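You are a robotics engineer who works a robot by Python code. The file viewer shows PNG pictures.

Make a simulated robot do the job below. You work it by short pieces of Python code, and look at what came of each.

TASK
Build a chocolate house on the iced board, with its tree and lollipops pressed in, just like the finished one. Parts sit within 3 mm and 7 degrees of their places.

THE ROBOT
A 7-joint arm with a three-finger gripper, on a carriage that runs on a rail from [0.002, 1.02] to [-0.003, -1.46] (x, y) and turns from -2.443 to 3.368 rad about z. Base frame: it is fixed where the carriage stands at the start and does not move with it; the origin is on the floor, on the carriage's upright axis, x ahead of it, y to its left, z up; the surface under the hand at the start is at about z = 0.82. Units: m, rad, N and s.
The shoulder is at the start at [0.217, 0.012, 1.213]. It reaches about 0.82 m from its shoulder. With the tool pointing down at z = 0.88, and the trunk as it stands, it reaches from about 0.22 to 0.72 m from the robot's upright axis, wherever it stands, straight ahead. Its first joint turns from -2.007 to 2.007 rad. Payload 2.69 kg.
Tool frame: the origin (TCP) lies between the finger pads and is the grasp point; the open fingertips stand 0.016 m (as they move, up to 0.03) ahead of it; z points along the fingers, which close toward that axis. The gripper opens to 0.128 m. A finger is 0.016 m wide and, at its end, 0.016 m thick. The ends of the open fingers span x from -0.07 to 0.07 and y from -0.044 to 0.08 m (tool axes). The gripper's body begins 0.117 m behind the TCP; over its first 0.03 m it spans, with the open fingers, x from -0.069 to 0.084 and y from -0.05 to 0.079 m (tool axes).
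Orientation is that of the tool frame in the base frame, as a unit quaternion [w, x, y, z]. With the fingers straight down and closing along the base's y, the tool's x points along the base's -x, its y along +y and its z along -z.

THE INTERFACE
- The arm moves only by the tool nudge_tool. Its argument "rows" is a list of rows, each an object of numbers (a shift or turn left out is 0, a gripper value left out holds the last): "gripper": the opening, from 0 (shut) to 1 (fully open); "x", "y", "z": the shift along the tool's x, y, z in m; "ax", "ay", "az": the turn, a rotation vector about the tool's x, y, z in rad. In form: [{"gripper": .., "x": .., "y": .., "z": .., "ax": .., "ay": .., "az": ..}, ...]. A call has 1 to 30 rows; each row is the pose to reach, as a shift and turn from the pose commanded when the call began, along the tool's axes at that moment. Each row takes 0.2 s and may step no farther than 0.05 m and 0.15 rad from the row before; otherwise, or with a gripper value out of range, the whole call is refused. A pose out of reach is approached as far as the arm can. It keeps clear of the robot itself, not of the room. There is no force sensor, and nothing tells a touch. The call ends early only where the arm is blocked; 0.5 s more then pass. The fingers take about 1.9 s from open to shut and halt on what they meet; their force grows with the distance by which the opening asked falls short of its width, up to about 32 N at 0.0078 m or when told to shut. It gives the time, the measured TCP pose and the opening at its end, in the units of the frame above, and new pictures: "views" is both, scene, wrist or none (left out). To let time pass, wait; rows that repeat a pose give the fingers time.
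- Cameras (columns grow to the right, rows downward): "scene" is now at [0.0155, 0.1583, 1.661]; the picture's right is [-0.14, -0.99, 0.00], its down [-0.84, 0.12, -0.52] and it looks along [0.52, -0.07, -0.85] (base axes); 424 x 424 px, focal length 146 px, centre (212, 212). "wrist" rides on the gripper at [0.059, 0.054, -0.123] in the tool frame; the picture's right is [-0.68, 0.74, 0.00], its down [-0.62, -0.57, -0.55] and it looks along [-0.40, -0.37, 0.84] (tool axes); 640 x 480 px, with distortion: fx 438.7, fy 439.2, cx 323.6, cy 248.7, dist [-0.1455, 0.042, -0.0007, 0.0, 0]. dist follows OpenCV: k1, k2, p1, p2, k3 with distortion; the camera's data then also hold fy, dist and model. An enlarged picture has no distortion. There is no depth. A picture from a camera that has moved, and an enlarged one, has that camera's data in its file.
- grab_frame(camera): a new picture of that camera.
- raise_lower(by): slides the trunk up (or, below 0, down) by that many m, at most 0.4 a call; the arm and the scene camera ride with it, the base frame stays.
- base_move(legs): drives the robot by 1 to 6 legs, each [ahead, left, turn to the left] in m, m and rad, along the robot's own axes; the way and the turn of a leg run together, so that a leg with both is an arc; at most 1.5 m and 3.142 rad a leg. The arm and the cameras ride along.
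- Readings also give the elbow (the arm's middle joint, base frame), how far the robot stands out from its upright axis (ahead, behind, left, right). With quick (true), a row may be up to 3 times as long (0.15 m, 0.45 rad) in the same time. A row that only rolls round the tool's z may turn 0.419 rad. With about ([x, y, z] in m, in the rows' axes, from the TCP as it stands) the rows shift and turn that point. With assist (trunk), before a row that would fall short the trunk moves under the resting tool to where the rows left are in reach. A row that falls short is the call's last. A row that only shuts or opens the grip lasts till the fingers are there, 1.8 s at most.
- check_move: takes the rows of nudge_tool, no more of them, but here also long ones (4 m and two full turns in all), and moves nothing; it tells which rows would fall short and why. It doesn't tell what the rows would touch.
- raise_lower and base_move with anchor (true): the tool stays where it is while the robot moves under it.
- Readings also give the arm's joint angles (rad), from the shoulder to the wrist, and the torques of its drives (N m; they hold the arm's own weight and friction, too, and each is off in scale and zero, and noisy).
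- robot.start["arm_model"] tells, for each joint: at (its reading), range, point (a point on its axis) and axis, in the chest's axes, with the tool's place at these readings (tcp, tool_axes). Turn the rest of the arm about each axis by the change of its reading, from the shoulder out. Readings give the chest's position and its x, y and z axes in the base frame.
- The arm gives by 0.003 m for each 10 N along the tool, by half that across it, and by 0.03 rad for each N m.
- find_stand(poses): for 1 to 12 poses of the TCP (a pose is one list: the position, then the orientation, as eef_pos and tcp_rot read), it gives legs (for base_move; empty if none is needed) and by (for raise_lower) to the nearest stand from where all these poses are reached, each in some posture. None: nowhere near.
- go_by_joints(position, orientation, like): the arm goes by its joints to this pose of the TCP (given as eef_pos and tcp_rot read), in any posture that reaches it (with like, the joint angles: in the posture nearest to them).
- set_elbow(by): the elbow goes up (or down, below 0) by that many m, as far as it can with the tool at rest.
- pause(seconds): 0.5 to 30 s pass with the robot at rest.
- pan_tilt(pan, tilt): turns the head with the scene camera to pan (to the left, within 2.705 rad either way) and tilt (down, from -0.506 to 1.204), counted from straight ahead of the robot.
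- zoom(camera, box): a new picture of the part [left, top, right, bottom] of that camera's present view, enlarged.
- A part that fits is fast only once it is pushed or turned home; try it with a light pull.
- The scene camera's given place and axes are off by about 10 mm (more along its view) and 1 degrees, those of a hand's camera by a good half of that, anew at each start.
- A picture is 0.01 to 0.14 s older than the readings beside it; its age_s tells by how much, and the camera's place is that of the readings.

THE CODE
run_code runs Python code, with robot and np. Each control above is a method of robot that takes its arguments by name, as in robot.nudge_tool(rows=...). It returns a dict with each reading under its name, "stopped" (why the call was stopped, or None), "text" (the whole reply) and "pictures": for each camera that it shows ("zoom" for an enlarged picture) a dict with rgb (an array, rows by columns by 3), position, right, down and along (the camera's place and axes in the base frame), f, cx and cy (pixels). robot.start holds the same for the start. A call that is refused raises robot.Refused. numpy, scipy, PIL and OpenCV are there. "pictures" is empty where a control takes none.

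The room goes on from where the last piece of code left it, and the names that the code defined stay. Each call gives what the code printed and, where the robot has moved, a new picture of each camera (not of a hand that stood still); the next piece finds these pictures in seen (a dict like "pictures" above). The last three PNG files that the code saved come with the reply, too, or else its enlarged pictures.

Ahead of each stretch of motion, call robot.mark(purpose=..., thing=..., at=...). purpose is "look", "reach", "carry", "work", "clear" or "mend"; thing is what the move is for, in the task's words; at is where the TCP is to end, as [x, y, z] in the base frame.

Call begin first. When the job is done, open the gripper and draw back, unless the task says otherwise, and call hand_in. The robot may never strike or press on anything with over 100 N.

Request:
begin()

```text
The code runs in /workdir/runs/start0.
clock: 0.0
eef_pos: [0.5761, 0.1341, 1.1081]
tcp_rot: [0.001, 0.0, 1.0, 0.0]
opening: 0.1281
joint angles: [-0.075, -0.248, 0.466, 1.627, -0.34, 1.232, -0.016]
joint torques: [0.29, 0.22, -11.39, -5.33, 0.01, 0.01, -0.03]
elbow: [0.3696, 0.0612, 1.474]
trunk travel left (down, up): [-0.85, 0.14]
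robot x, y, heading: [-0.0019, -0.0005, 0.0]
stands out: [0.657, 0.218, 1.231, 1.67]
chest position: [0.0008, 0.0006, 1.2333]
chest axes: [[1.0, 0.0, 0.0], [0.0, 1.0, 0.0], [0.0, 0.0, 1.0]]
head pan, tilt: [-0.138, 1.021]
at 0 s; pictures: scene, wrist
```

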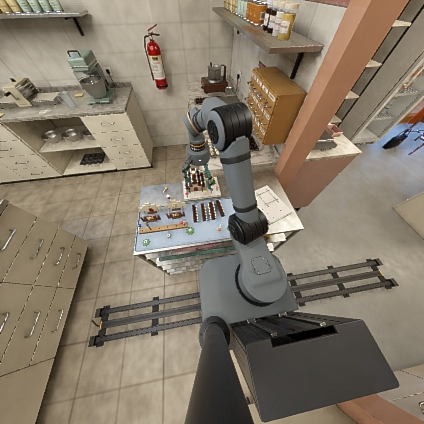

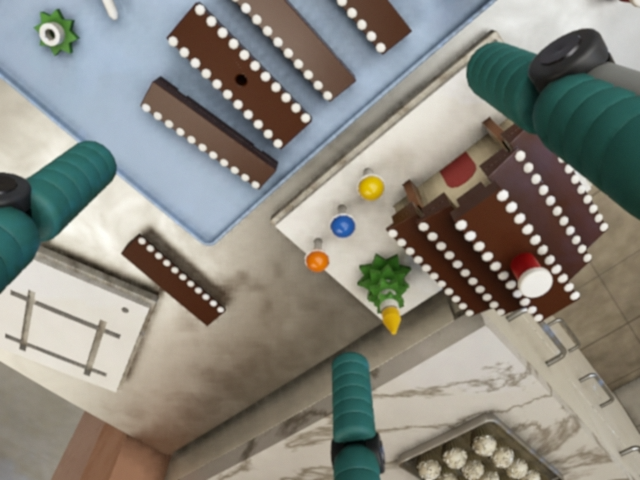

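```python
import numpy as np, json
from PIL import Image
print(robot.start.keys())
print(robot.start['arm_model'])
for k,v in robot.start['pictures'].items():
    print(k,{a:b for a,b in v.items() if a!='rgb'})
r=robot.zoom(camera='scene',box=[125,140,315,290])
print(r['text'])
z=r['pictures']['zoom']; print(z['rgb'].shape, {a:b for a,b in z.items() if a!='rgb'})
r=robot.zoom(camera='scene',box=[130,185,200,255])
r=robot.zoom(camera='scene',box=[175,185,245,255])
```

```text
dict_keys(['stopped', 'text', 'clock', 'eef_pos', 'tcp_rot', 'opening', 'joint angles', 'joint torques', 'elbow', 'trunk travel left (down, up)', 'robot x, y, heading', 'stands out', 'chest position', 'chest axes', 'head pan, tilt', 'pictures', 'arm_model'])
{'at': [-0.07575, -0.24853, 0.46618, 1.627, -0.34051, 1.23255, -0.01623], 'range': [[-1.95477, 1.95477], [-2.35619, 2.35619], [-0.31416, 2.70526], [0.03491, 2.56563], [-2.86234, 2.86234], [-2.86234, 2.86234], [-3.00197, 3.00197]], 'point': [[0.06, 0.0, -0.1], [0.2166, 0.0119, -0.02], [0.2166, 0.0119, 0.0], [0.3687, 0.063, 0.2408], [0.4465, 0.0892, 0.234], [0.5767, 0.1329, 0.1549], [0.5767, 0.1329, 0.0849]], 'axis': [[0.0, 0.0, -1.0], [0.0, 0.0, -1.0], [-0.3186, 0.9479, 0.0], [-0.3186, 0.9479, 0.0], [0.8214, 0.2761, -0.499], [0.014, 0.8658, -0.5002], [-0.0001, 0.0, -1.0]], 'slides': [False, False, False, False, False, False, False], 'tcp': [0.5767, 0.1329, -0.1251], 'tool_axes': [[-1.0, 0.0, 0.0001], [0.0, 1.0, 0.0], [-0.0001, 0.0, -1.0]]}
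scene {'position': array([0.0155, 0.1583, 1.661 ]), 'right': array([-0.1378, -0.9905,  0.    ]), 'down': array([-0.8443,  0.1174, -0.5228]), 'along': array([ 0.5179, -0.072 , -0.8524]), 'f': 145.7, 'cx': 212.0, 'cy': 212.0, 'age_s': 0.045}
wrist {'position': array([0.5186, 0.1883, 1.2315]), 'right': array([6.769e-01, 7.361e-01, 2.000e-04]), 'down': array([ 0.6152, -0.566 ,  0.5488]), 'along': array([ 0.4041, -0.3713, -0.8359]), 'f': 438.7, 'cx': 323.6, 'cy': 248.7, 'fy': 439.2, 'dist': array([-0.1455,  0.042 , -0.0007,  0.    ,  0.    ]), 'model': 'radial', 'age_s': 0.017}
2.23 times; it has an f, cx and cy of its own
(424, 424, 3) {'position': array([0.0155, 0.1583, 1.661 ]), 'right': array([-0.1378, -0.9905,  0.    ]), 'down': array([-0.8443,  0.1174, -0.5228]), 'along': array([ 0.5179, -0.072 , -0.8524]), 'f': 325.3, 'cx': 194.1, 'cy': 205.3, 'age_s': 0.045}
at 0 s; pictures: 002_zoom.png, 003_zoom.png, 004_zoom.png
```

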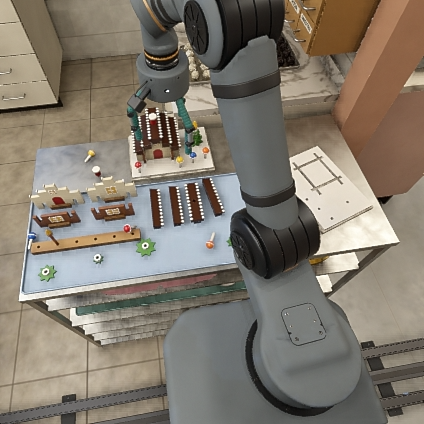

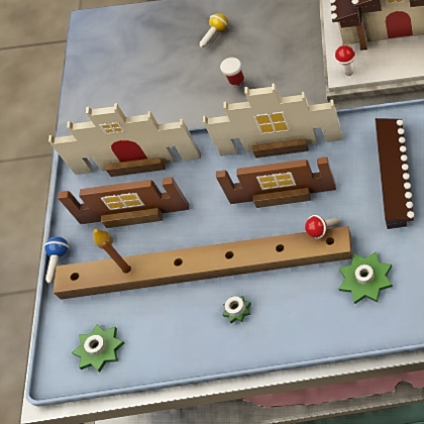

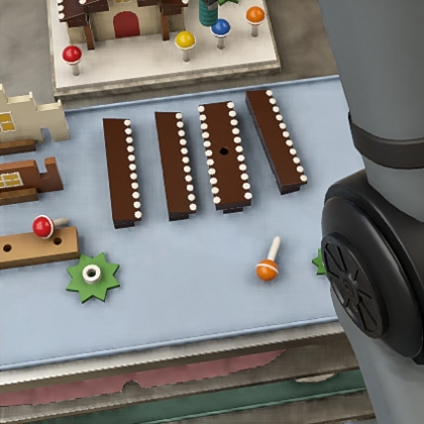

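```python
def up(rgb,name,s=2):
    im=Image.fromarray(rgb); im=im.resize((im.width*s,im.height*s),Image.LANCZOS); im.save(name)
Z={}
for n,b in dict(house=[178,160,228,210],board=[250,178,310,238],left=[135,170,205,240]).items():
    r=robot.zoom(camera='scene',box=b); Z[n]=r['pictures']['zoom']; print(r['text']); up(Z[n]['rgb'],n+'.png')
```

```text
8.48 times; it has an f, cx and cy of its own
7.07 times; it has an f, cx and cy of its own
6.06 times; it has an f, cx and cy of its own
at 0 s; pictures: house.png, board.png, left.png
```

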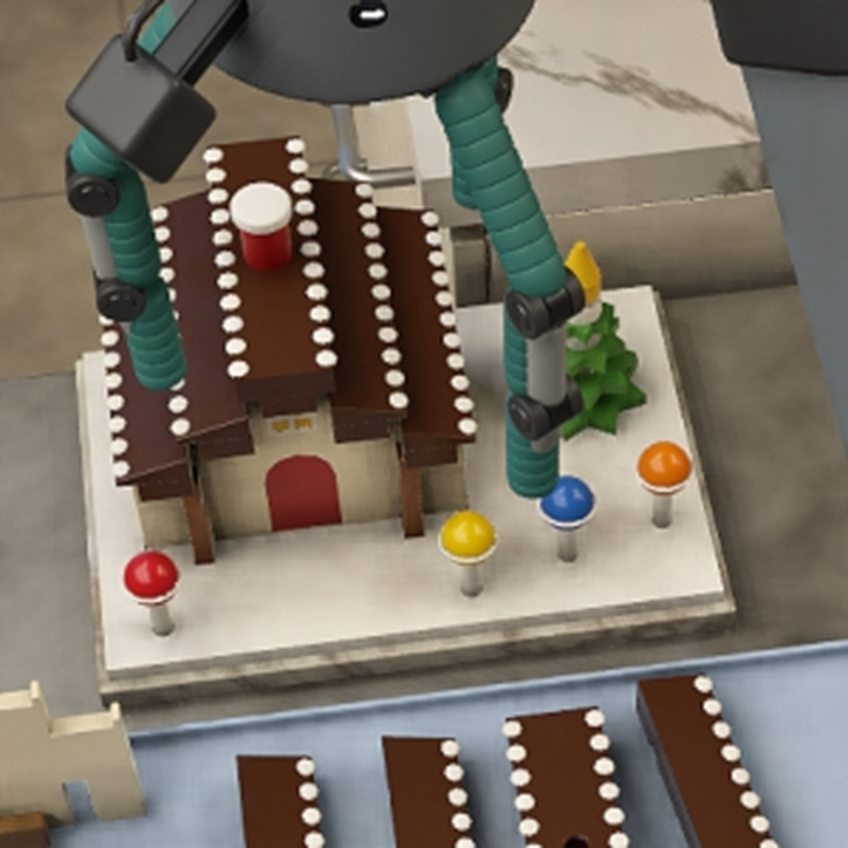

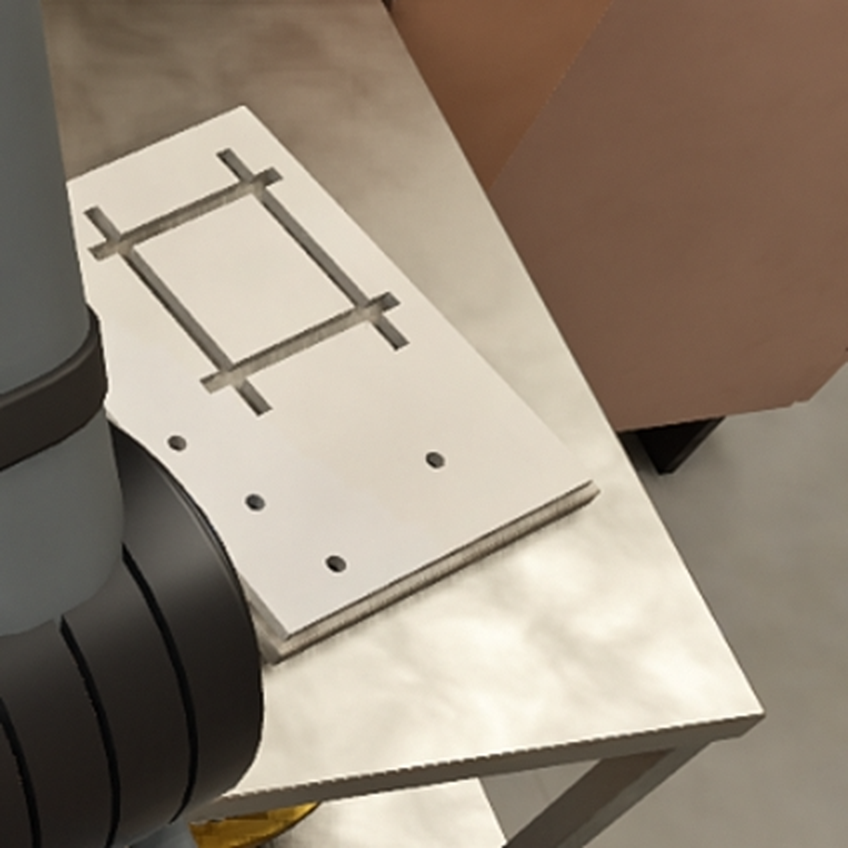

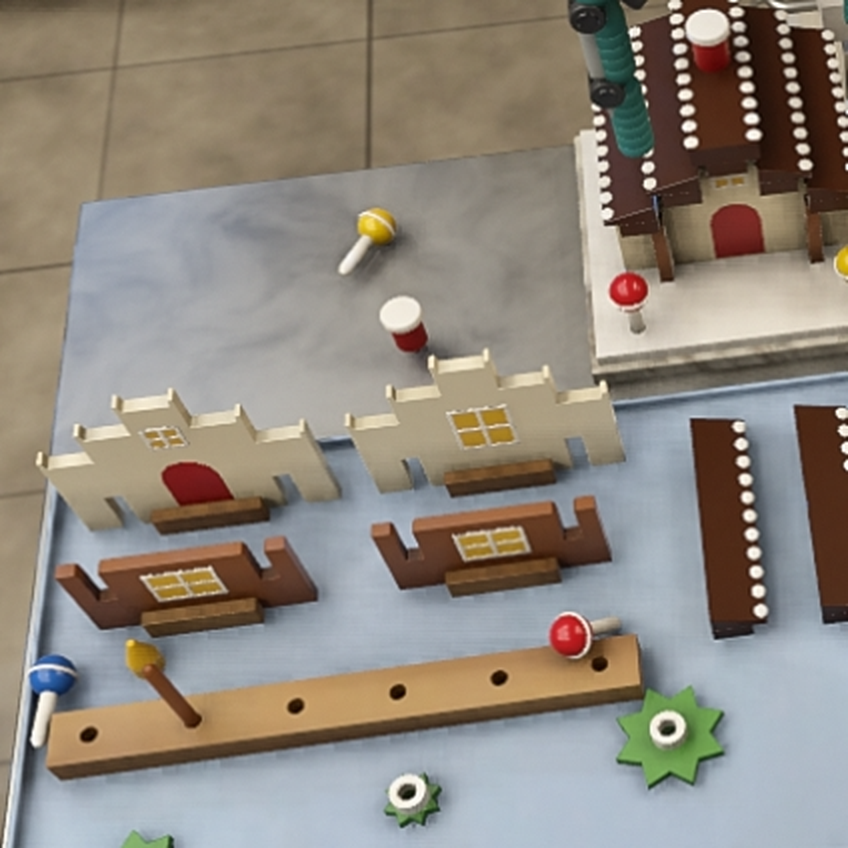

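```python
for n,b in dict(whouse=[370,100,630,340],wtree=[270,150,450,340],wboard=[0,220,240,400]).items():
    r=robot.zoom(camera='wrist',box=b); Z[n]=r['pictures']['zoom']; print(r['text'],Z[n]['rgb'].shape); up(Z[n]['rgb'],n+'.png')
```

```text
1.84 times; it has an f, cx and cy of its own (480, 640, 3)
2.48 times; it has an f, cx and cy of its own (480, 640, 3)
2.36 times; it has an f, cx and cy of its own (480, 640, 3)
at 0 s; pictures: whouse.png, wtree.png, wboard.png
```

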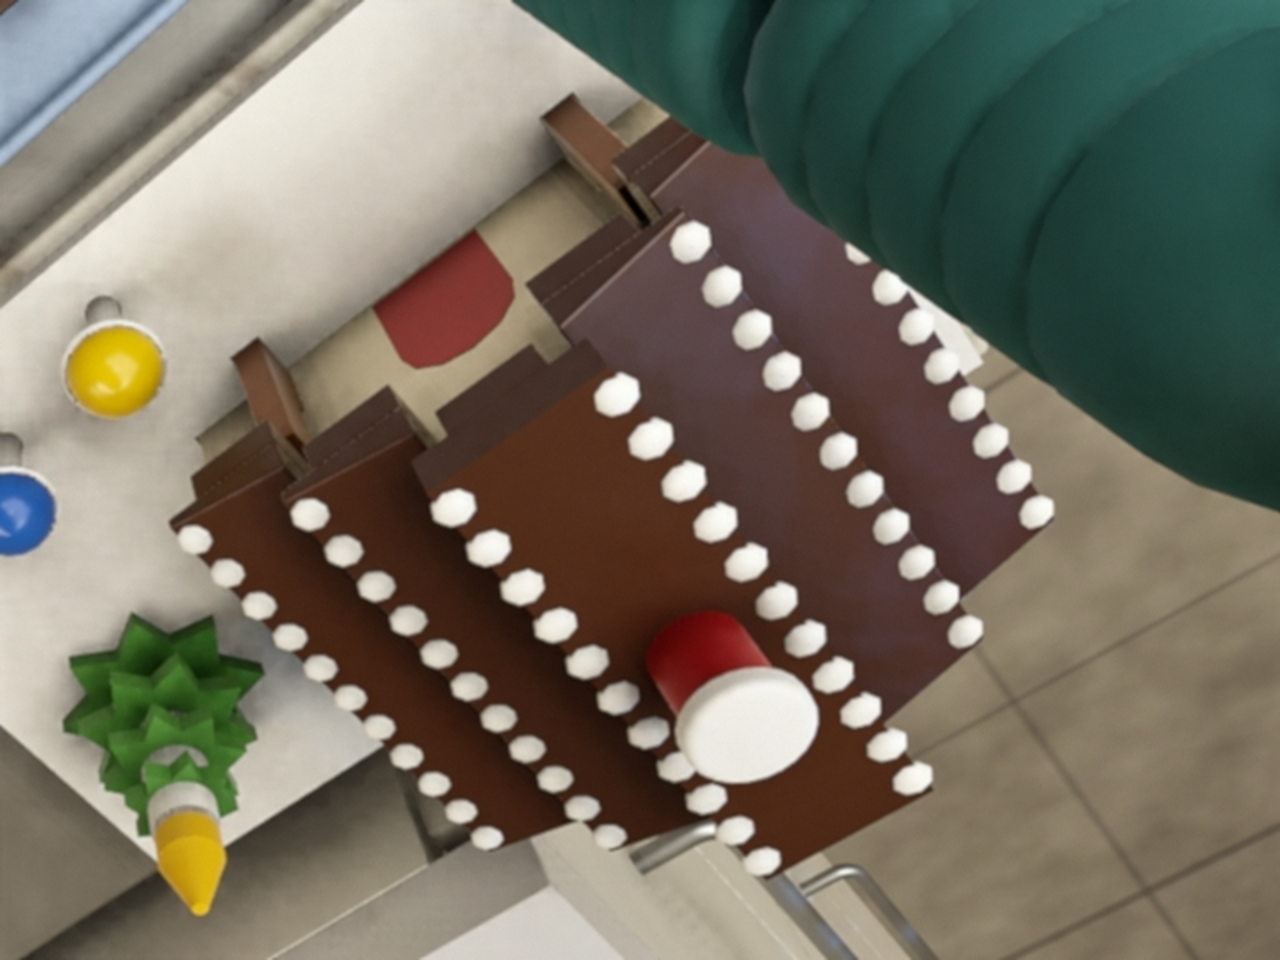

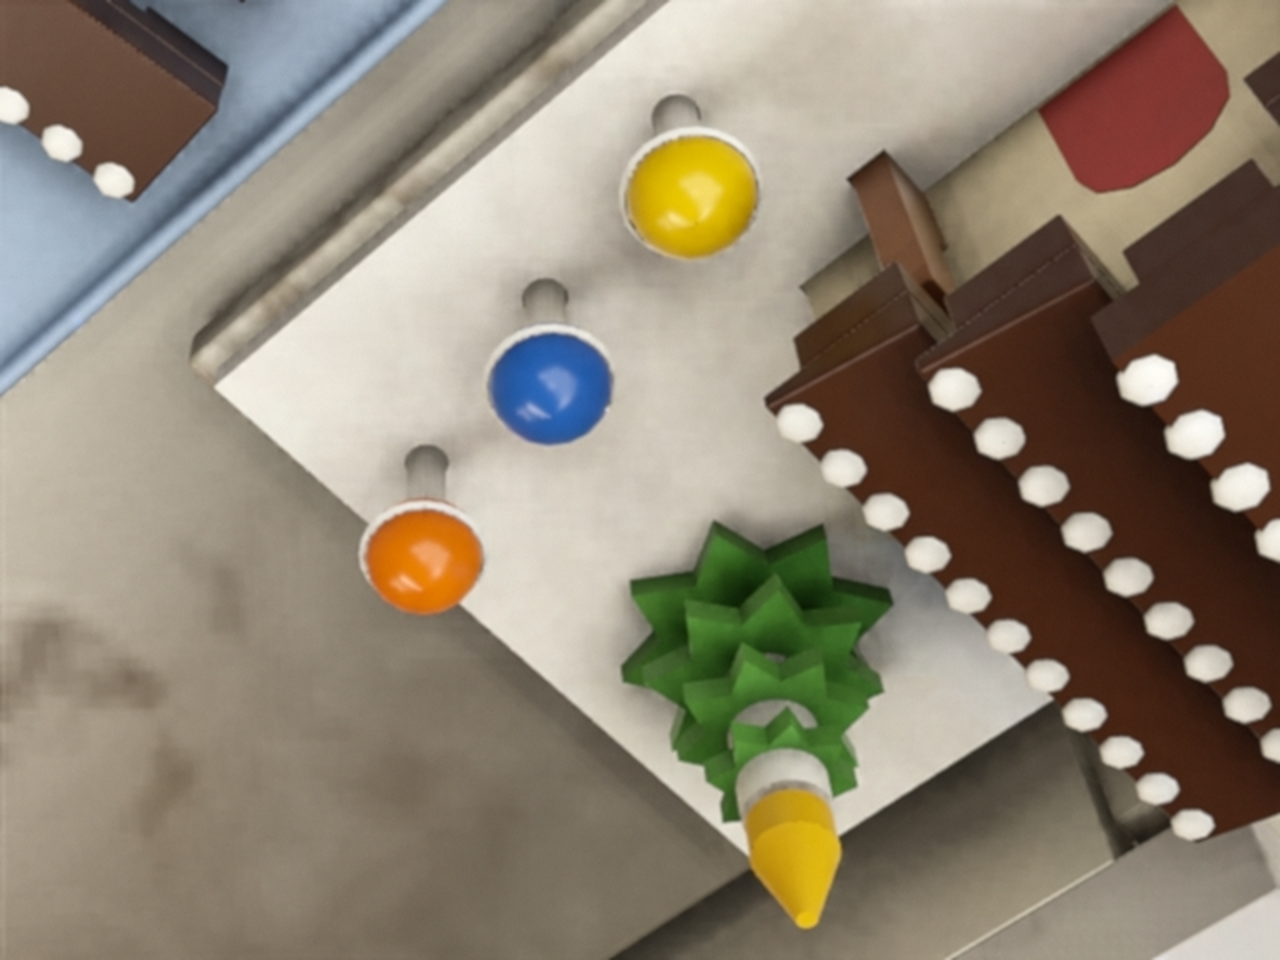

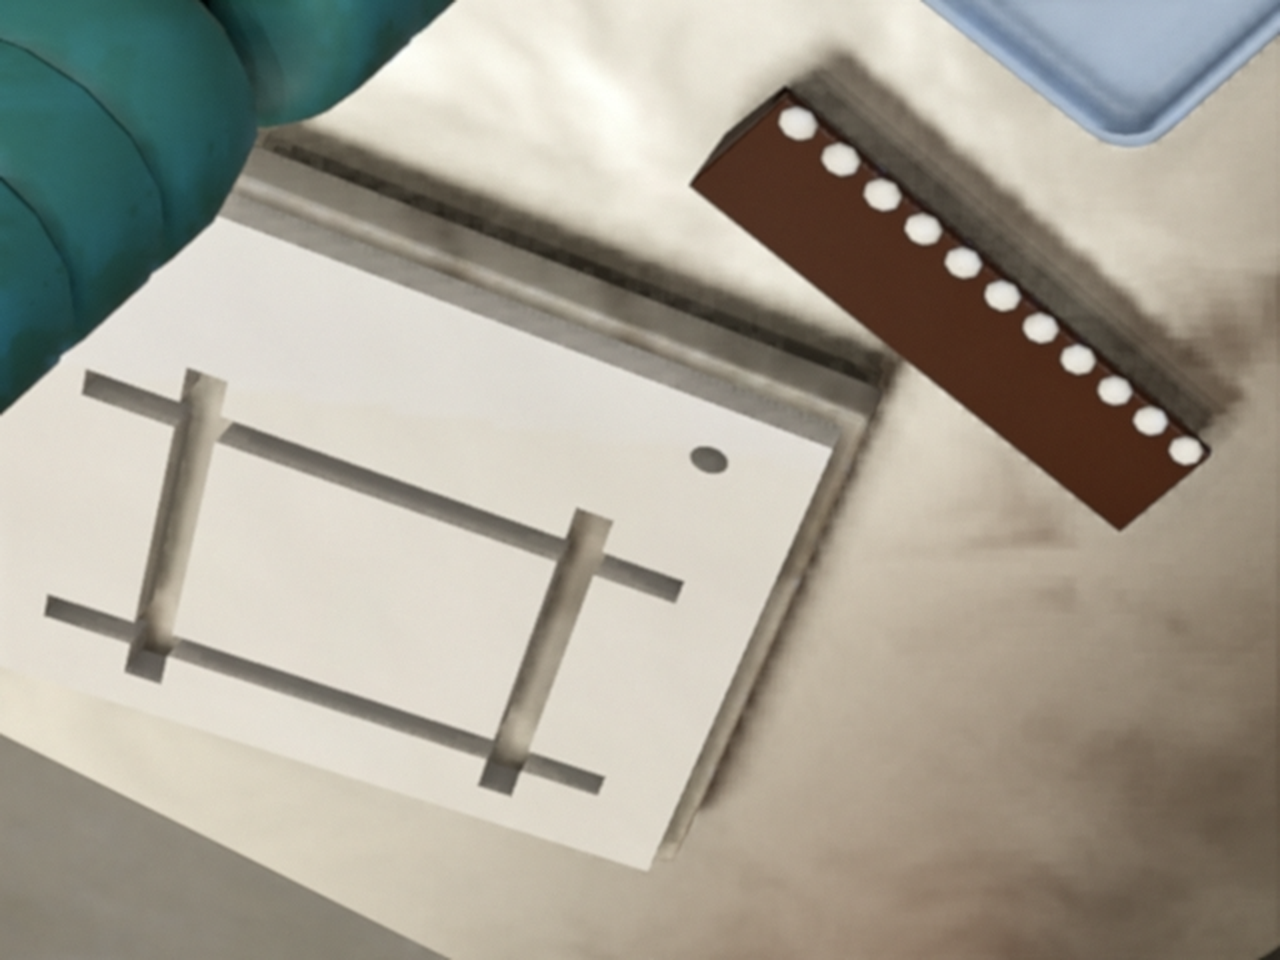

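```python
import cv2, pickle, os
from scipy.spatial.transform import Rotation as Rot
np.set_printoptions(precision=4,suppress=True,linewidth=160)
def q2R(q): return Rot.from_quat([q[1],q[2],q[3],q[0]]).as_matrix()
def R2q(R):
    q=Rot.from_matrix(R).as_quat(); return [float(q[3]),float(q[0]),float(q[1]),float(q[2])]
def ray0(P,u,v):
    if 'dist' in P and P.get('dist') is not None:
        K=np.array([[P['f'],0,P['cx']],[0,P['fy'],P['cy']],[0,0,1]])
        x,y=cv2.undistortPoints(np.array([[[u,v]]],float),K,np.array(P['dist']))[0,0]
    else:
        x=(u-P['cx'])/P['f']; y=(v-P['cy'])/P['f']
    d=P['along']+x*P['right']+y*P['down']
    return np.array(P['position']),d/np.linalg.norm(d)
def onz0(P,u,v,z):
    o,d=ray0(P,u,v); return o+d*(z-o[2])/d[2]
def tri(rays):
    A=np.zeros((3,3));b=np.zeros(3)
    for o,d in rays:
        M=np.eye(3)-np.outer(d,d);A+=M;b+=M@o
    p=np.linalg.solve(A,b)
    return p,[np.linalg.norm(np.cross(p-o,d)) for o,d in rays]
for n,(u,v) in dict(bTR=(243,106),bBR=(592,481),bBL=(287,637),h1=(177,442),h2=(255,502),h3=(336,563),tree=(435,459),g1=(123,244),g2=(255,184),g3=(371,309),g4=(233,376)).items():
    print(n,onz0(Z['board'],u/2,v/2,0.84))
for n,(u,v) in dict(yel=(376,226),chim=(410,345),gabF=(210,520),gabB=(500,480),s1=(203,620),s2=(503,580),blue=(52,675),red=(570,635),trunk=(192,720),starS=(408,792),starL=(667,729)).items():
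    print(n,onz0(Z['left'],u/2,v/2,0.83))
for n,b in dict(a=[132,195,167,230],b=[160,195,195,230],c=[190,195,240,245]).items():
    r=robot.zoom(camera='scene',box=b); Z[n]=r['pictures']['zoom']; up(Z[n]['rgb'],n+'.png')
```

```text
bTR [ 0.6868 -0.3495  0.84  ]
bBR [ 0.4414 -0.4338  0.84  ]
bBL [ 0.3824 -0.2644  0.84  ]
h1 [ 0.489  -0.2485  0.84  ]
h2 [ 0.4521 -0.2739  0.84  ]
h3 [ 0.4157 -0.2996  0.84  ]
tree [ 0.4631 -0.3657  0.84  ]
g1 [ 0.6069 -0.2591  0.84  ]
g2 [ 0.6351 -0.3379  0.84  ]
g3 [ 0.5509 -0.3679  0.84  ]
g4 [ 0.5218 -0.2873  0.84  ]
yel [0.7686 0.3978 0.83  ]
chim [0.674  0.3758 0.83  ]
gabF [0.568  0.4829 0.83  ]
gabB [0.5723 0.3246 0.83  ]
s1 [0.5052 0.482  0.83  ]
s2 [0.5077 0.3237 0.83  ]
blue [0.4829 0.5576 0.83  ]
red [0.4693 0.289  0.83  ]
trunk [0.4467 0.4831 0.83  ]
starS [0.3913 0.3724 0.83  ]
starL [0.4079 0.2414 0.83  ]
at 0 s; pictures: a.png, b.png, c.png
```

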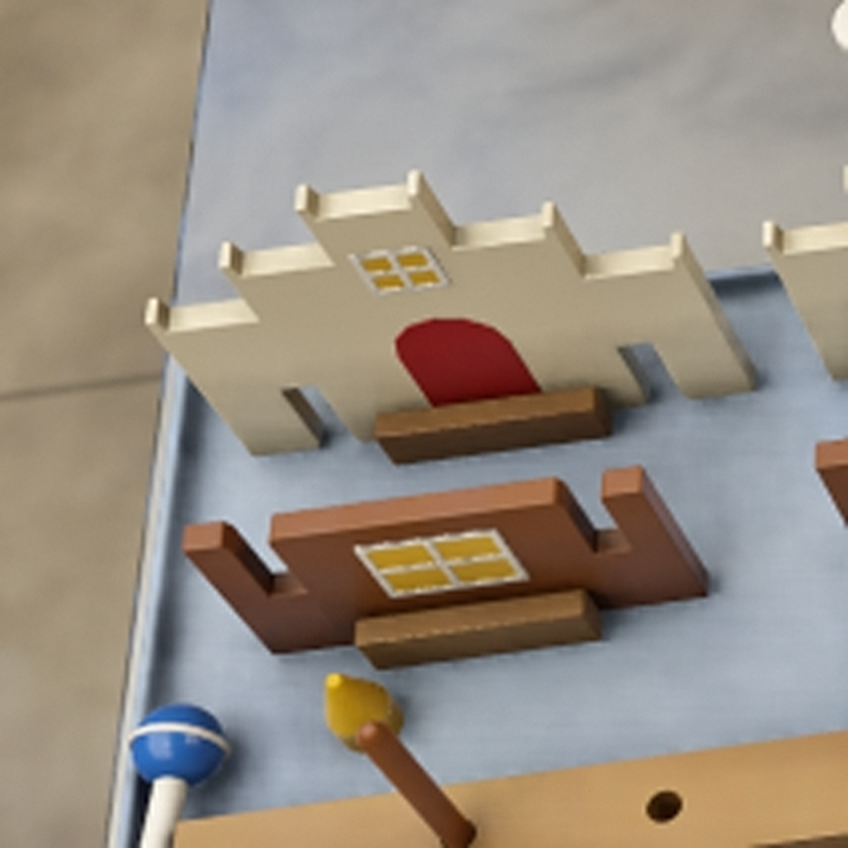

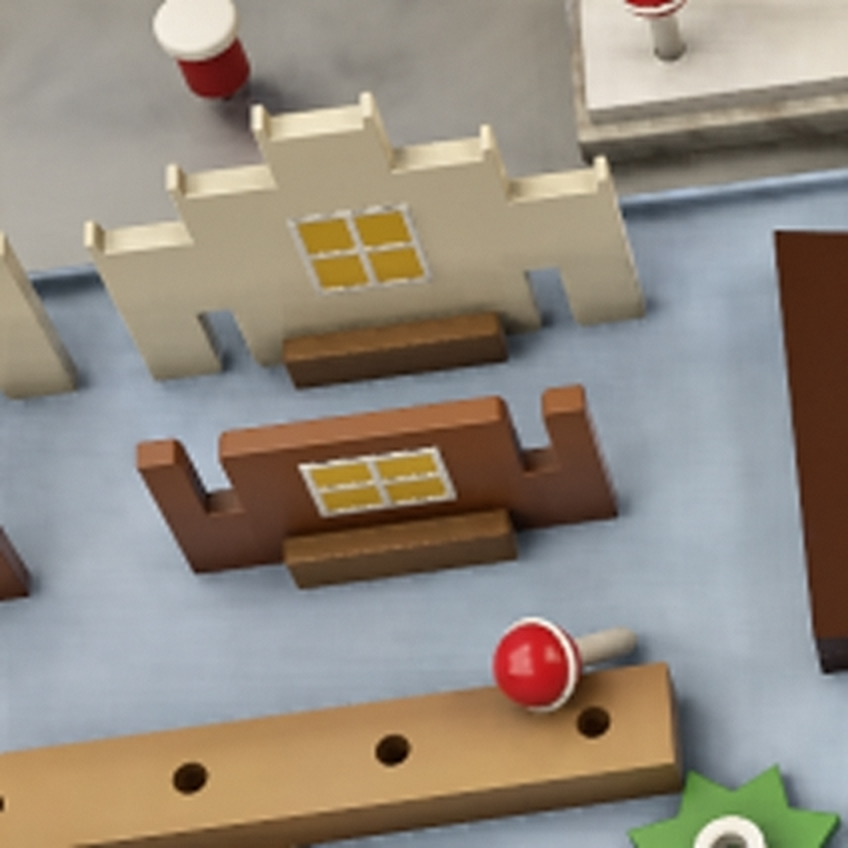

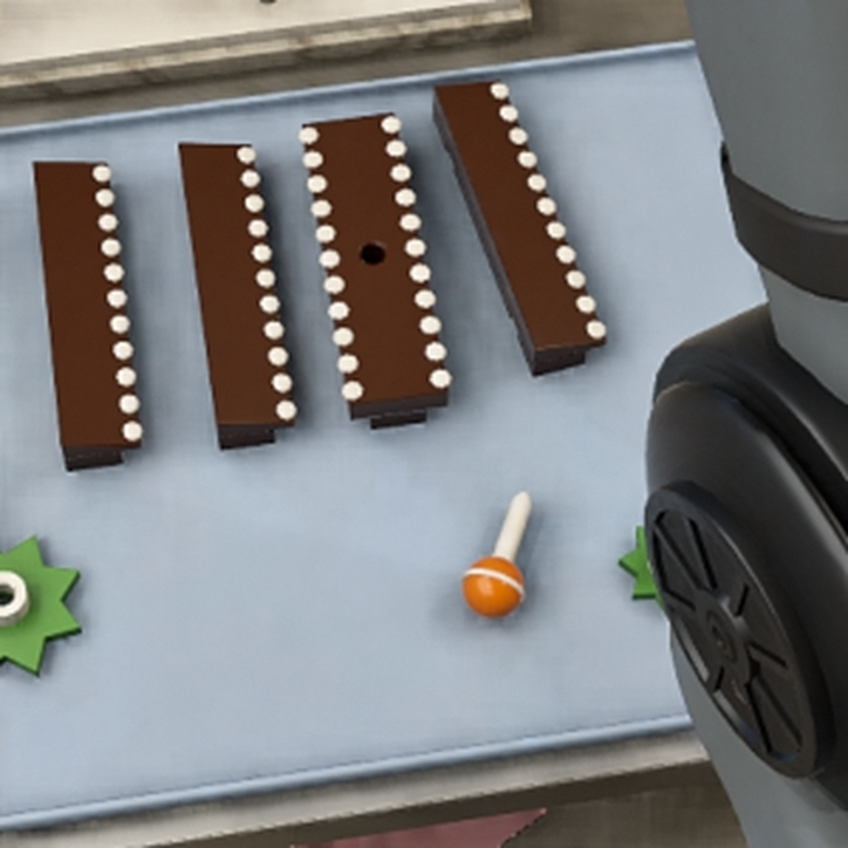

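```python
import time
print({k:v for k,v in robot.start.items() if k not in('pictures','arm_model','text')})
print({a:b for a,b in Z['whouse'].items() if a!='rgb'})
S={}
LAST=dict(robot.start)
def snap(name,n=3,scale=3.0):
    F=438.7*scale; W=int(720*scale); H=int(540*scale); cx=W/2; cy=H/2
    acc=np.zeros((H,W,3),np.float32); wt=np.zeros((H,W),np.float32)
    P=None
    bw=640/n*1.12; bh=480/n*1.12
    for i in range(n):
        for j in range(n):
            l=(640-bw)*i/(n-1); t=(480-bh)*j/(n-1)
            z=robot.zoom(camera='wrist',box=[int(l),int(t),int(l+bw),int(t+bh)])['pictures']['zoom']
            P=z; s=F/z['f']
            M=np.array([[s,0,cx-s*z['cx']],[0,s,cy-s*z['cy']]])
            h,w=z['rgb'].shape[:2]
            wx=np.minimum(np.arange(w),np.arange(w)[::-1]); wy=np.minimum(np.arange(h),np.arange(h)[::-1])
            ww=np.clip(np.minimum.outer(wy,wx)-1,0,20).astype(np.float32)
            im=cv2.warpAffine(z['rgb'].astype(np.float32),M,(W,H),flags=cv2.INTER_CUBIC)
            w2=cv2.warpAffine(ww,M,(W,H))
            acc+=im*w2[...,None]; wt+=w2
    rgb=np.clip(acc/np.maximum(wt,1e-6)[...,None],0,255).astype(np.uint8)
    S[name]=dict(rgb=rgb,f=F,cx=cx,cy=cy,position=np.array(P['position']),right=np.array(P['right']),down=np.array(P['down']),along=np.array(P['along']),
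                 eef=np.array(LAST['eef_pos']),q=np.array(LAST['tcp_rot']),opening=LAST['opening'],joints=LAST['joint angles'],cmd=(CMD[0].copy(),CMD[1].copy()))
    return S[name]
CMD=[np.array([0.5775,0.1335,1.1082]),np.array([[-1.,0,0],[0,1,0],[0,0,-1]])]
t=time.time(); s=snap('s0'); print(time.time()-t)
Image.fromarray(s['rgb']).save('s0.png')
def Rdown(yaw):
    return Rot.from_euler('z',yaw,degrees=True).as_matrix()@np.array([[-1.,0,0],[0,1,0],[0,0,-1]])
for p in [(0.51,0.32,0.89),(0.51,0.48,0.89),(0.57,0.48,0.9),(0.48,0.56,0.86),(0.68,0.376,0.87),(0.76,0.39,0.86),(0.62,-0.3,0.9),(0.62,-0.3,1.0),(0.42,-0.3,0.9),(0.39,0.37,0.86)]:
    r=robot.find_stand(poses=[list(p)+R2q(Rdown(0))]); print(p,r['text'])
```

```text
{'stopped': None, 'clock': 0.0, 'eef_pos': [0.5761, 0.1341, 1.1081], 'tcp_rot': [0.001, 0.0, 1.0, 0.0], 'opening': 0.1281, 'joint angles': [-0.075, -0.248, 0.466, 1.627, -0.34, 1.232, -0.016], 'joint torques': [0.29, 0.22, -11.39, -5.33, 0.01, 0.01, -0.03], 'elbow': [0.3696, 0.0612, 1.474], 'trunk travel left (down, up)': [-0.85, 0.14], 'robot x, y, heading': [-0.0019, -0.0005, 0.0], 'stands out': [0.657, 0.218, 1.231, 1.67], 'chest position': [0.0008, 0.0006, 1.2333], 'chest axes': [[1.0, 0.0, 0.0], [0.0, 1.0, 0.0], [0.0, 0.0, 1.0]], 'head pan, tilt': [-0.138, 1.021]}
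{'position': array([0.5186, 0.1883, 1.2315]), 'right': array([0.6769, 0.7361, 0.0002]), 'down': array([ 0.6152, -0.566 ,  0.5488]), 'along': array([ 0.4041, -0.3713, -0.8359]), 'f': 809.0, 'cx': -30.7, 'cy': 297.9, 'age_s': 0.017}
12.551490783691406
(0.51, 0.32, 0.89) legs: []
by: 0.0
(0.51, 0.48, 0.89) legs: [[0.0003, 0.1483, 0.0]]
by: 0.0
(0.57, 0.48, 0.9) legs: [[0.0004, 0.2233, 0.0]]
by: 0.0
(0.48, 0.56, 0.86) legs: [[0.0004, 0.2233, 0.0]]
by: 0.0
(0.68, 0.376, 0.87) legs: [[0.0005, 0.2983, 0.0]]
by: 0.0
(0.76, 0.39, 0.86) legs: None
by: None
(0.62, -0.3, 0.9) legs: [[-0.0003, -0.1517, 0.0]]
by: 0.0
(0.62, -0.3, 1.0) legs: [[-0.0003, -0.1517, 0.0]]
by: 0.0
(0.42, -0.3, 0.9) legs: []
by: 0.0
(0.39, 0.37, 0.86) legs: []
by: 0.0
at 0 s; pictures: scene, wrist
```

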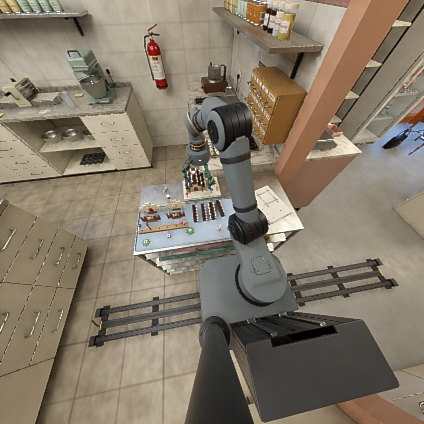

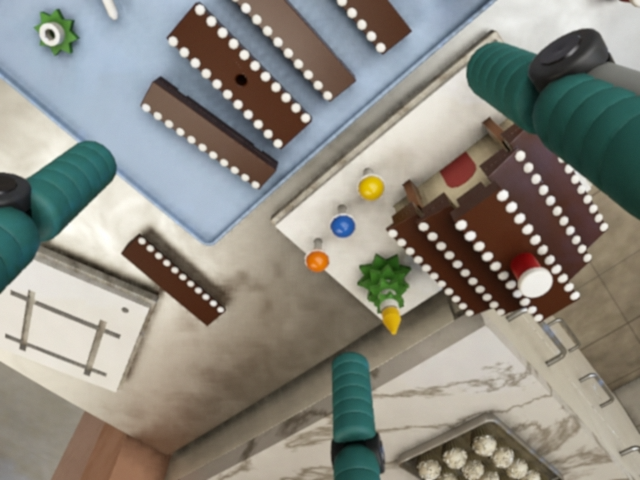

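View /workdir/runs/start0/s0.png

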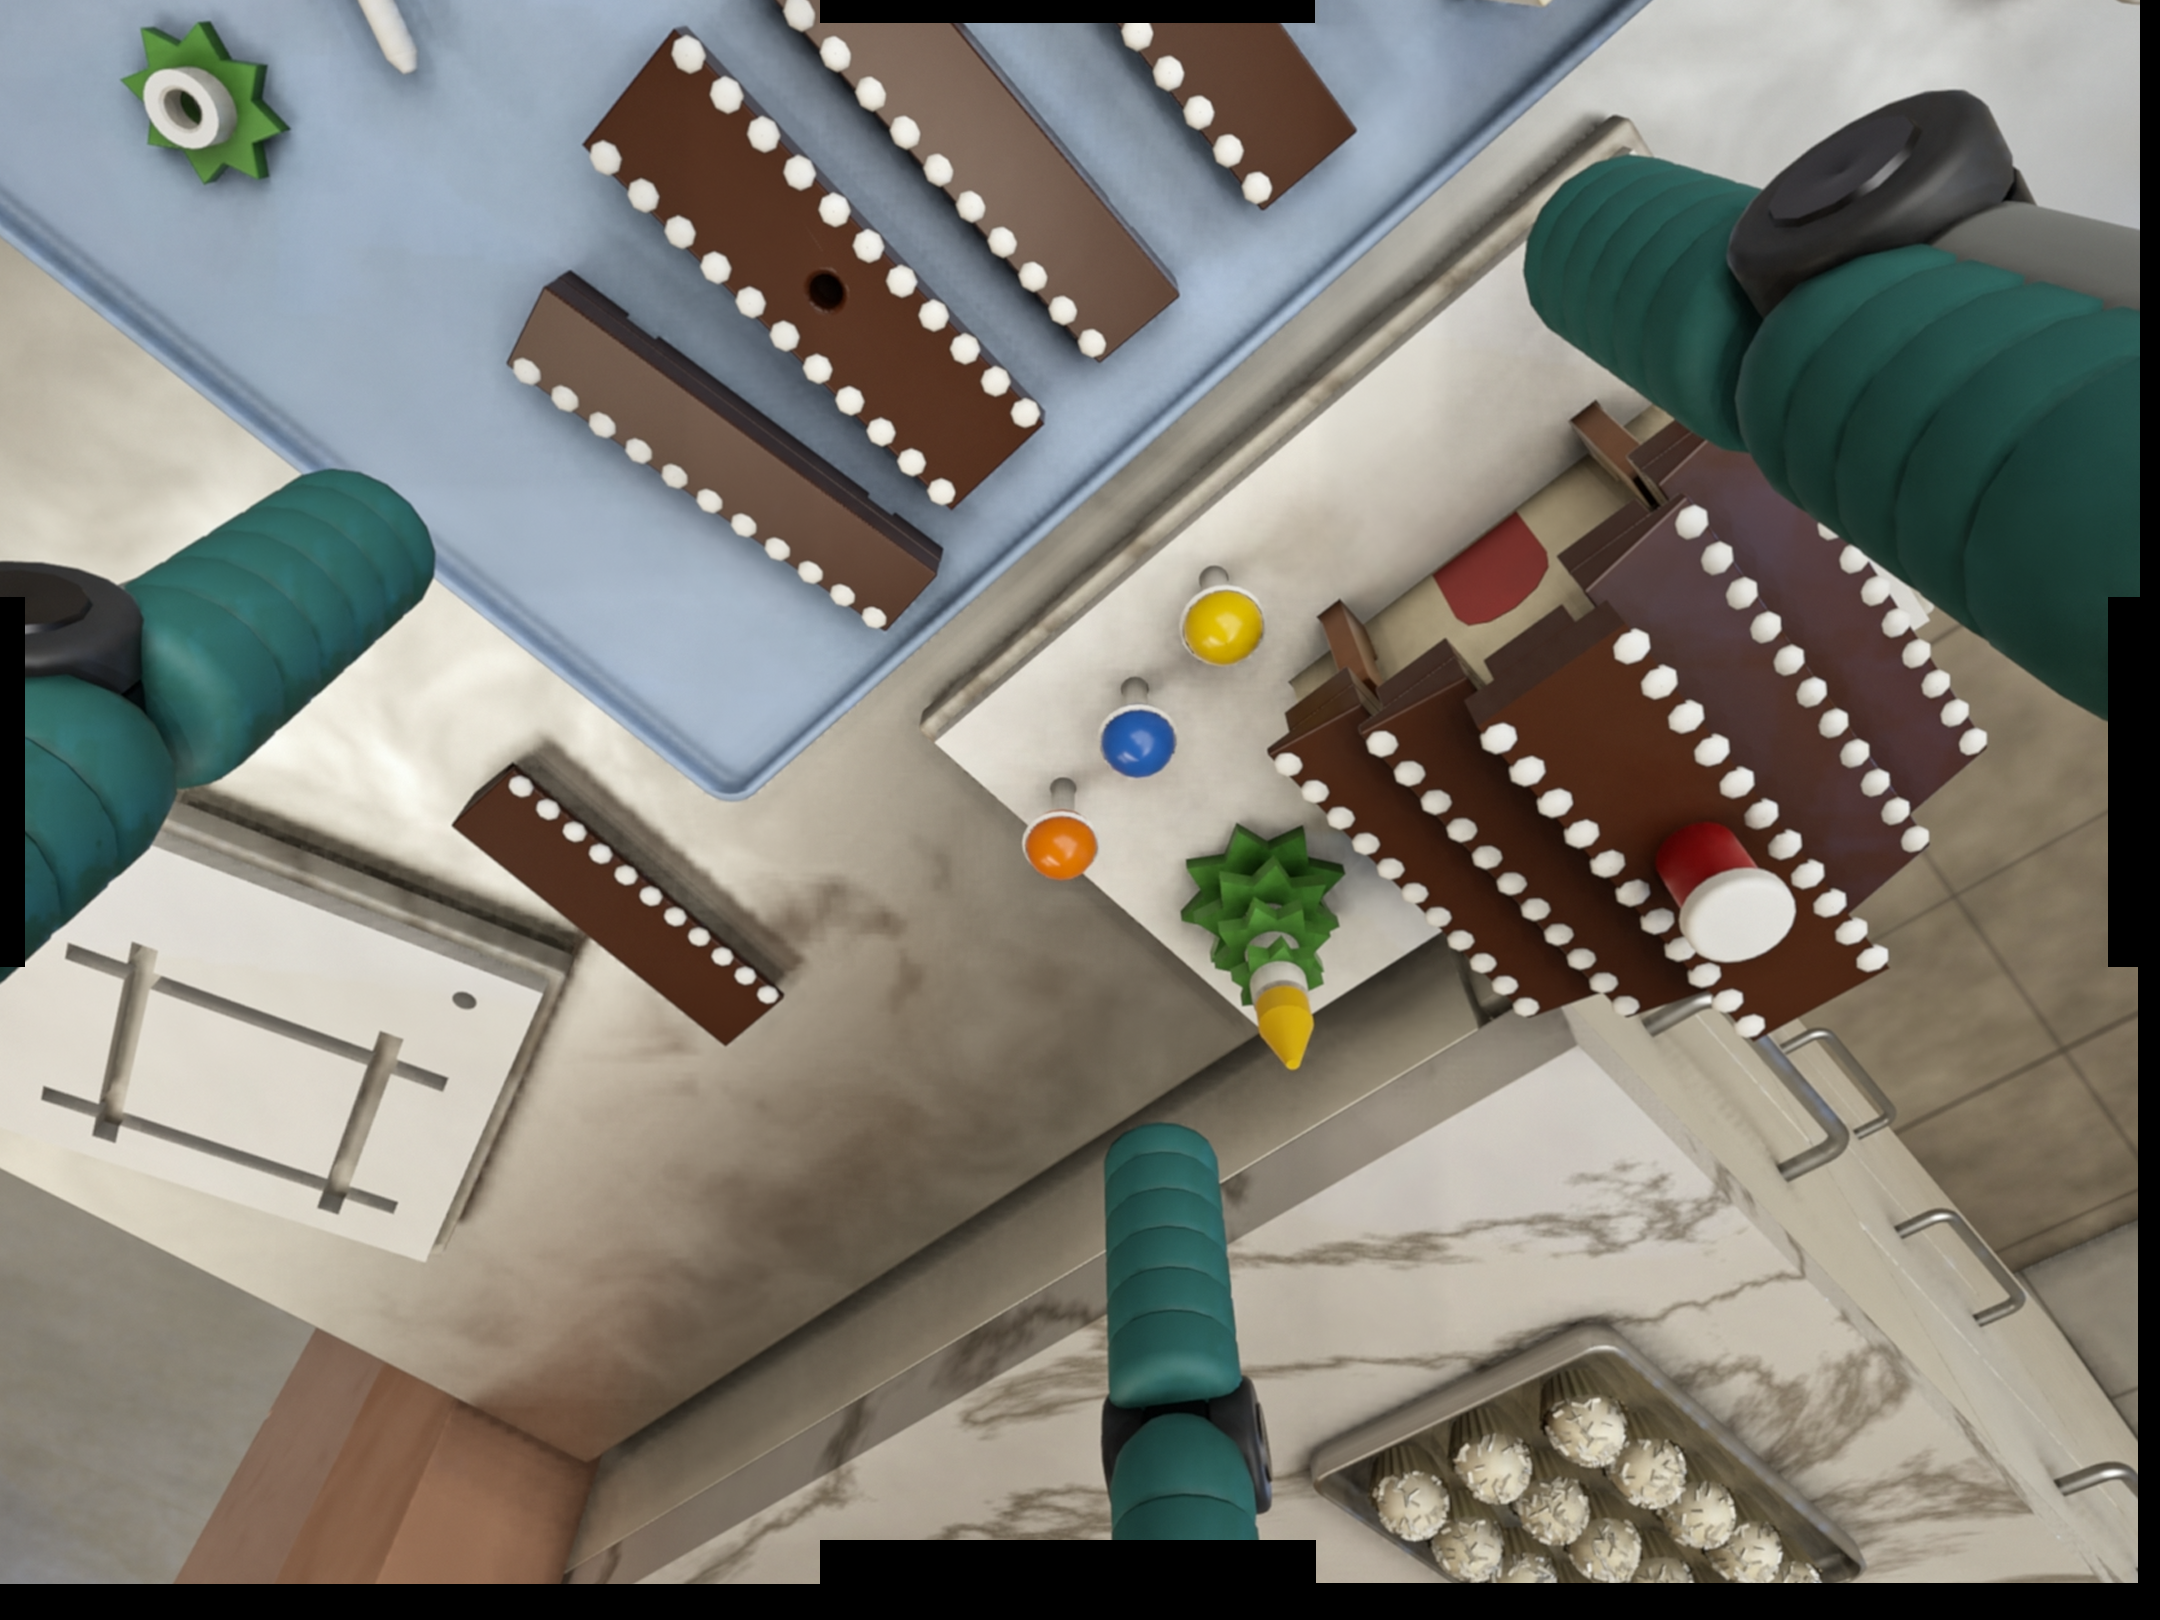

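```python
from scipy.spatial.transform import Slerp
LOG=[]
def upd(r):
    global LAST
    LAST={k:v for k,v in r.items() if k!='pictures'}
    LOG.append((dict(LAST),CMD[0].copy(),CMD[1].copy()))
def rep(tag=''):
    p=np.array(LAST['eef_pos']);R=q2R(LAST['tcp_rot'])
    e=Rot.from_matrix(R@CMD[1].T).as_rotvec()
    print(tag,'t',LAST['clock'],'eef',p,'eef-cmd mm',np.round((p-CMD[0])*1000,1),'rot deg',np.round(np.degrees(e),2),'open',LAST['opening'],'stopped',LAST['stopped'])
    print('   q',LAST['joint angles'],'tau',LAST['joint torques'],'base',LAST['robot x, y, heading'],'chest',LAST['chest position'])
def dense(wps,blend=0.03):
    # wps: list of (p,R); corners rounded
    P=[np.array(w[0],float) for w in wps]; Rs=[w[1] for w in wps]
    out=[]
    n=len(P)
    seg=[np.linalg.norm(P[i+1]-P[i]) for i in range(n-1)]
    def at(i,t):
        rv=Rot.from_matrix(Rs[i+1]@Rs[i].T).as_rotvec()
        return P[i]+(P[i+1]-P[i])*t, Rot.from_rotvec(rv*t).as_matrix()@Rs[i]
    bl=[0]+[ (wps[i][2] if len(wps[i])>2 else blend) for i in range(1,n-1)]+[0]
    fr=lambda b,L: min(0.5,b/max(L,1e-6))
    for i in range(n-1):
        a=fr(bl[i],seg[i]); b=1-fr(bl[i+1],seg[i])
        for t in np.linspace(a,b,80): out.append(at(i,t))
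        if i<n-2:
            p0,R0=at(i,b); p2,R2=at(i+1,fr(bl[i+1],seg[i+1])); p1,R1=P[i+1],Rs[i+1]
            r0=Rot.from_matrix(R0@R1.T).as_rotvec(); r2=Rot.from_matrix(R2@R1.T).as_rotvec()
            for t in np.linspace(0,1,40)[1:-1]:
                out.append(((1-t)**2*p0+2*t*(1-t)*p1+t*t*p2, Rot.from_rotvec((1-t)**2*r0+t*t*r2).as_matrix()@R1))
    return out
def timed(D,v=0.2,w=0.7,acc=0.35,slow0=None,slow1=None):
    P=np.array([d[0] for d in D]); RR=Rot.from_matrix(np.array([d[1] for d in D]))
    dp=np.linalg.norm(np.diff(P,axis=0),axis=1); da=(RR[1:]*RR[:-1].inv()).magnitude()
    ds=np.maximum(dp,da*v/w)
    keep=np.r_[True,ds>1e-9]; P=P[keep]; RR=RR[keep]; ds=ds[ds>1e-9]
    if len(ds)==0: return [(D[-1][0],D[-1][1])]
    s=np.r_[0,np.cumsum(ds)]
    lim=np.full(len(s),v)
    if slow0: lim[np.linalg.norm(P-P[0],axis=1)<slow0[0]]=slow0[1]
    if slow1: m=np.linalg.norm(P-P[-1],axis=1)<slow1[0]; lim[m]=np.minimum(lim[m],slow1[1])
    lim[0]=lim[-1]=0
    for i in range(1,len(s)): lim[i]=min(lim[i],np.sqrt(lim[i-1]**2+2*acc*ds[i-1]))
    for i in range(len(s)-2,-1,-1): lim[i]=min(lim[i],np.sqrt(lim[i+1]**2+2*acc*ds[i]))
    T=np.r_[0,np.cumsum(2*ds/(lim[1:]+lim[:-1]))]
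    n=max(1,int(np.ceil(T[-1]/0.2)))
    tt=np.linspace(0,T[-1],n+1)[1:]; tt[-1]=T[-1]
    Pi=np.stack([np.interp(tt,T,P[:,k]) for k in range(3)],1); Ri=Slerp(T,RR)(tt).as_matrix()
    return list(zip(Pi,Ri))
def torows(path,grips=None):
    rows=[]
    for i,(p,R) in enumerate(path):
        d=CMD[1].T@(p-CMD[0]); a=Rot.from_matrix(CMD[1].T@R).as_rotvec()
        r=dict(x=float(d[0]),y=float(d[1]),z=float(d[2]),ax=float(a[0]),ay=float(a[1]),az=float(a[2]))
        if grips is not None and grips[i] is not None: r['gripper']=float(grips[i])
        rows.append(r)
    return rows
OPEN=0.128
def go(wps,grip=None,grip_at=0,check=True,dry=False,quiet=False,blend=0.03,**kw):
    path=timed(dense([(CMD[0],CMD[1])]+list(wps),blend),**kw)
    g=[None]*len(path)
    if grip is not None: g[min(grip_at,len(path)-1)]=grip/OPEN
    if check or dry:
        k=max(1,int(np.ceil(len(path)/30))); sub=path[::-1][::k][::-1]
        c=robot.check_move(rows=torows(sub))
        if dry: print(len(path),c['text']); return c
        if 'short' in c['text'] and 'no row' not in c['text'].lower() and 'none' not in c['text'].lower():
            print('CHECK:',c['text']); raise RuntimeError('path falls short')
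    for i in range(0,len(path),30):
        ch=path[i:i+30]
        r=robot.nudge_tool(rows=torows(ch,g[i:i+30]))
        CMD[0],CMD[1]=ch[-1][0].copy(),ch[-1][1].copy()
        upd(r)
        if r['stopped']:
            print(r['text']); rep('STOP'); raise RuntimeError('stopped')
    if not quiet: rep('go')
    return r
def grip(o,n=1):
    r=robot.nudge_tool(rows=[dict(gripper=float(o/OPEN))]*n); upd(r); rep('grip'); return r
def drive(y):
    b0=np.array(LAST['robot x, y, heading']); c0=np.array(LAST['chest position'])
    r=robot.base_move(legs=[[0,float(y-b0[1]),0]])
    c1=np.array(r['chest position'])
    CMD[0]=CMD[0]+(c1-c0)
    upd(r); rep('drive'); print(r['chest axes'])
    return r
go([((0.51,0.2,1.0),Rdown(30))],dry=True)
go([((0.81,0.2,1.0),Rdown(30))],dry=True)
robot.mark(purpose='reach',thing='side wall',at=[0.508,0.324,0.885])
r=drive(0.2); print(r['text'])
s=snap('s1'); Image.fromarray(s['rgb']).save('s1.png'); print(s['position'],s['right'],s['down'],s['along'])
```

```text
7 every row is in reach
10 would fall short: row 6, 7, 8, 9, 10 (row 6: the arm is stretched; short by 0.017 m and 0.035 rad; no clear posture reaches the last pose from here; it does with the tool turned by [0.262, -0.454, 0.0] rad about the base axes; with assist the robot looks for a place from which the rows are in reach)
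drive t 2.0 eef [0.577  0.3347 1.1081] eef-cmd mm [1.7 0.3 0.1] rot deg [ 0.   -0.11  0.  ] open 0.1281 stopped None
   q [-0.075, -0.248, 0.466, 1.627, -0.34, 1.232, -0.016] tau [0.52, 0.49, -11.3, -5.52, -0.08, 0.08, 0.01] base [-0.0003, 0.2014, 0.001] chest [-0.0014, 0.2015, 1.2331]
[[1.0, 0.0002, 0.0], [-0.0002, 1.0, -0.0005], [0.0, 0.0005, 1.0]]
clock: 2.0
eef_pos: [0.577, 0.3347, 1.1081]
tcp_rot: [0.001, 0.0, 1.0, 0.0]
opening: 0.1281
joint angles: [-0.075, -0.248, 0.466, 1.627, -0.34, 1.232, -0.016]
joint torques: [0.52, 0.49, -11.3, -5.52, -0.08, 0.08, 0.01]
elbow: [0.3715, 0.265, 1.4757]
trunk travel left (down, up): [-0.85, 0.14]
robot x, y, heading: [-0.0003, 0.2014, 0.001]
stands out: [0.657, 0.218, 1.028, 1.872]
chest position: [-0.0014, 0.2015, 1.2331]
chest axes: [[1.0, 0.0002, 0.0], [-0.0002, 1.0, -0.0005], [0.0, 0.0005, 1.0]]
head pan, tilt: [-0.138, 1.021]
[0.5185 0.3911 1.231 ] [ 0.6745  0.7383 -0.0003] [ 0.6175 -0.564   0.5482] [ 0.4045 -0.3699 -0.8363]
at 2 s; pictures: scene, wrist
```

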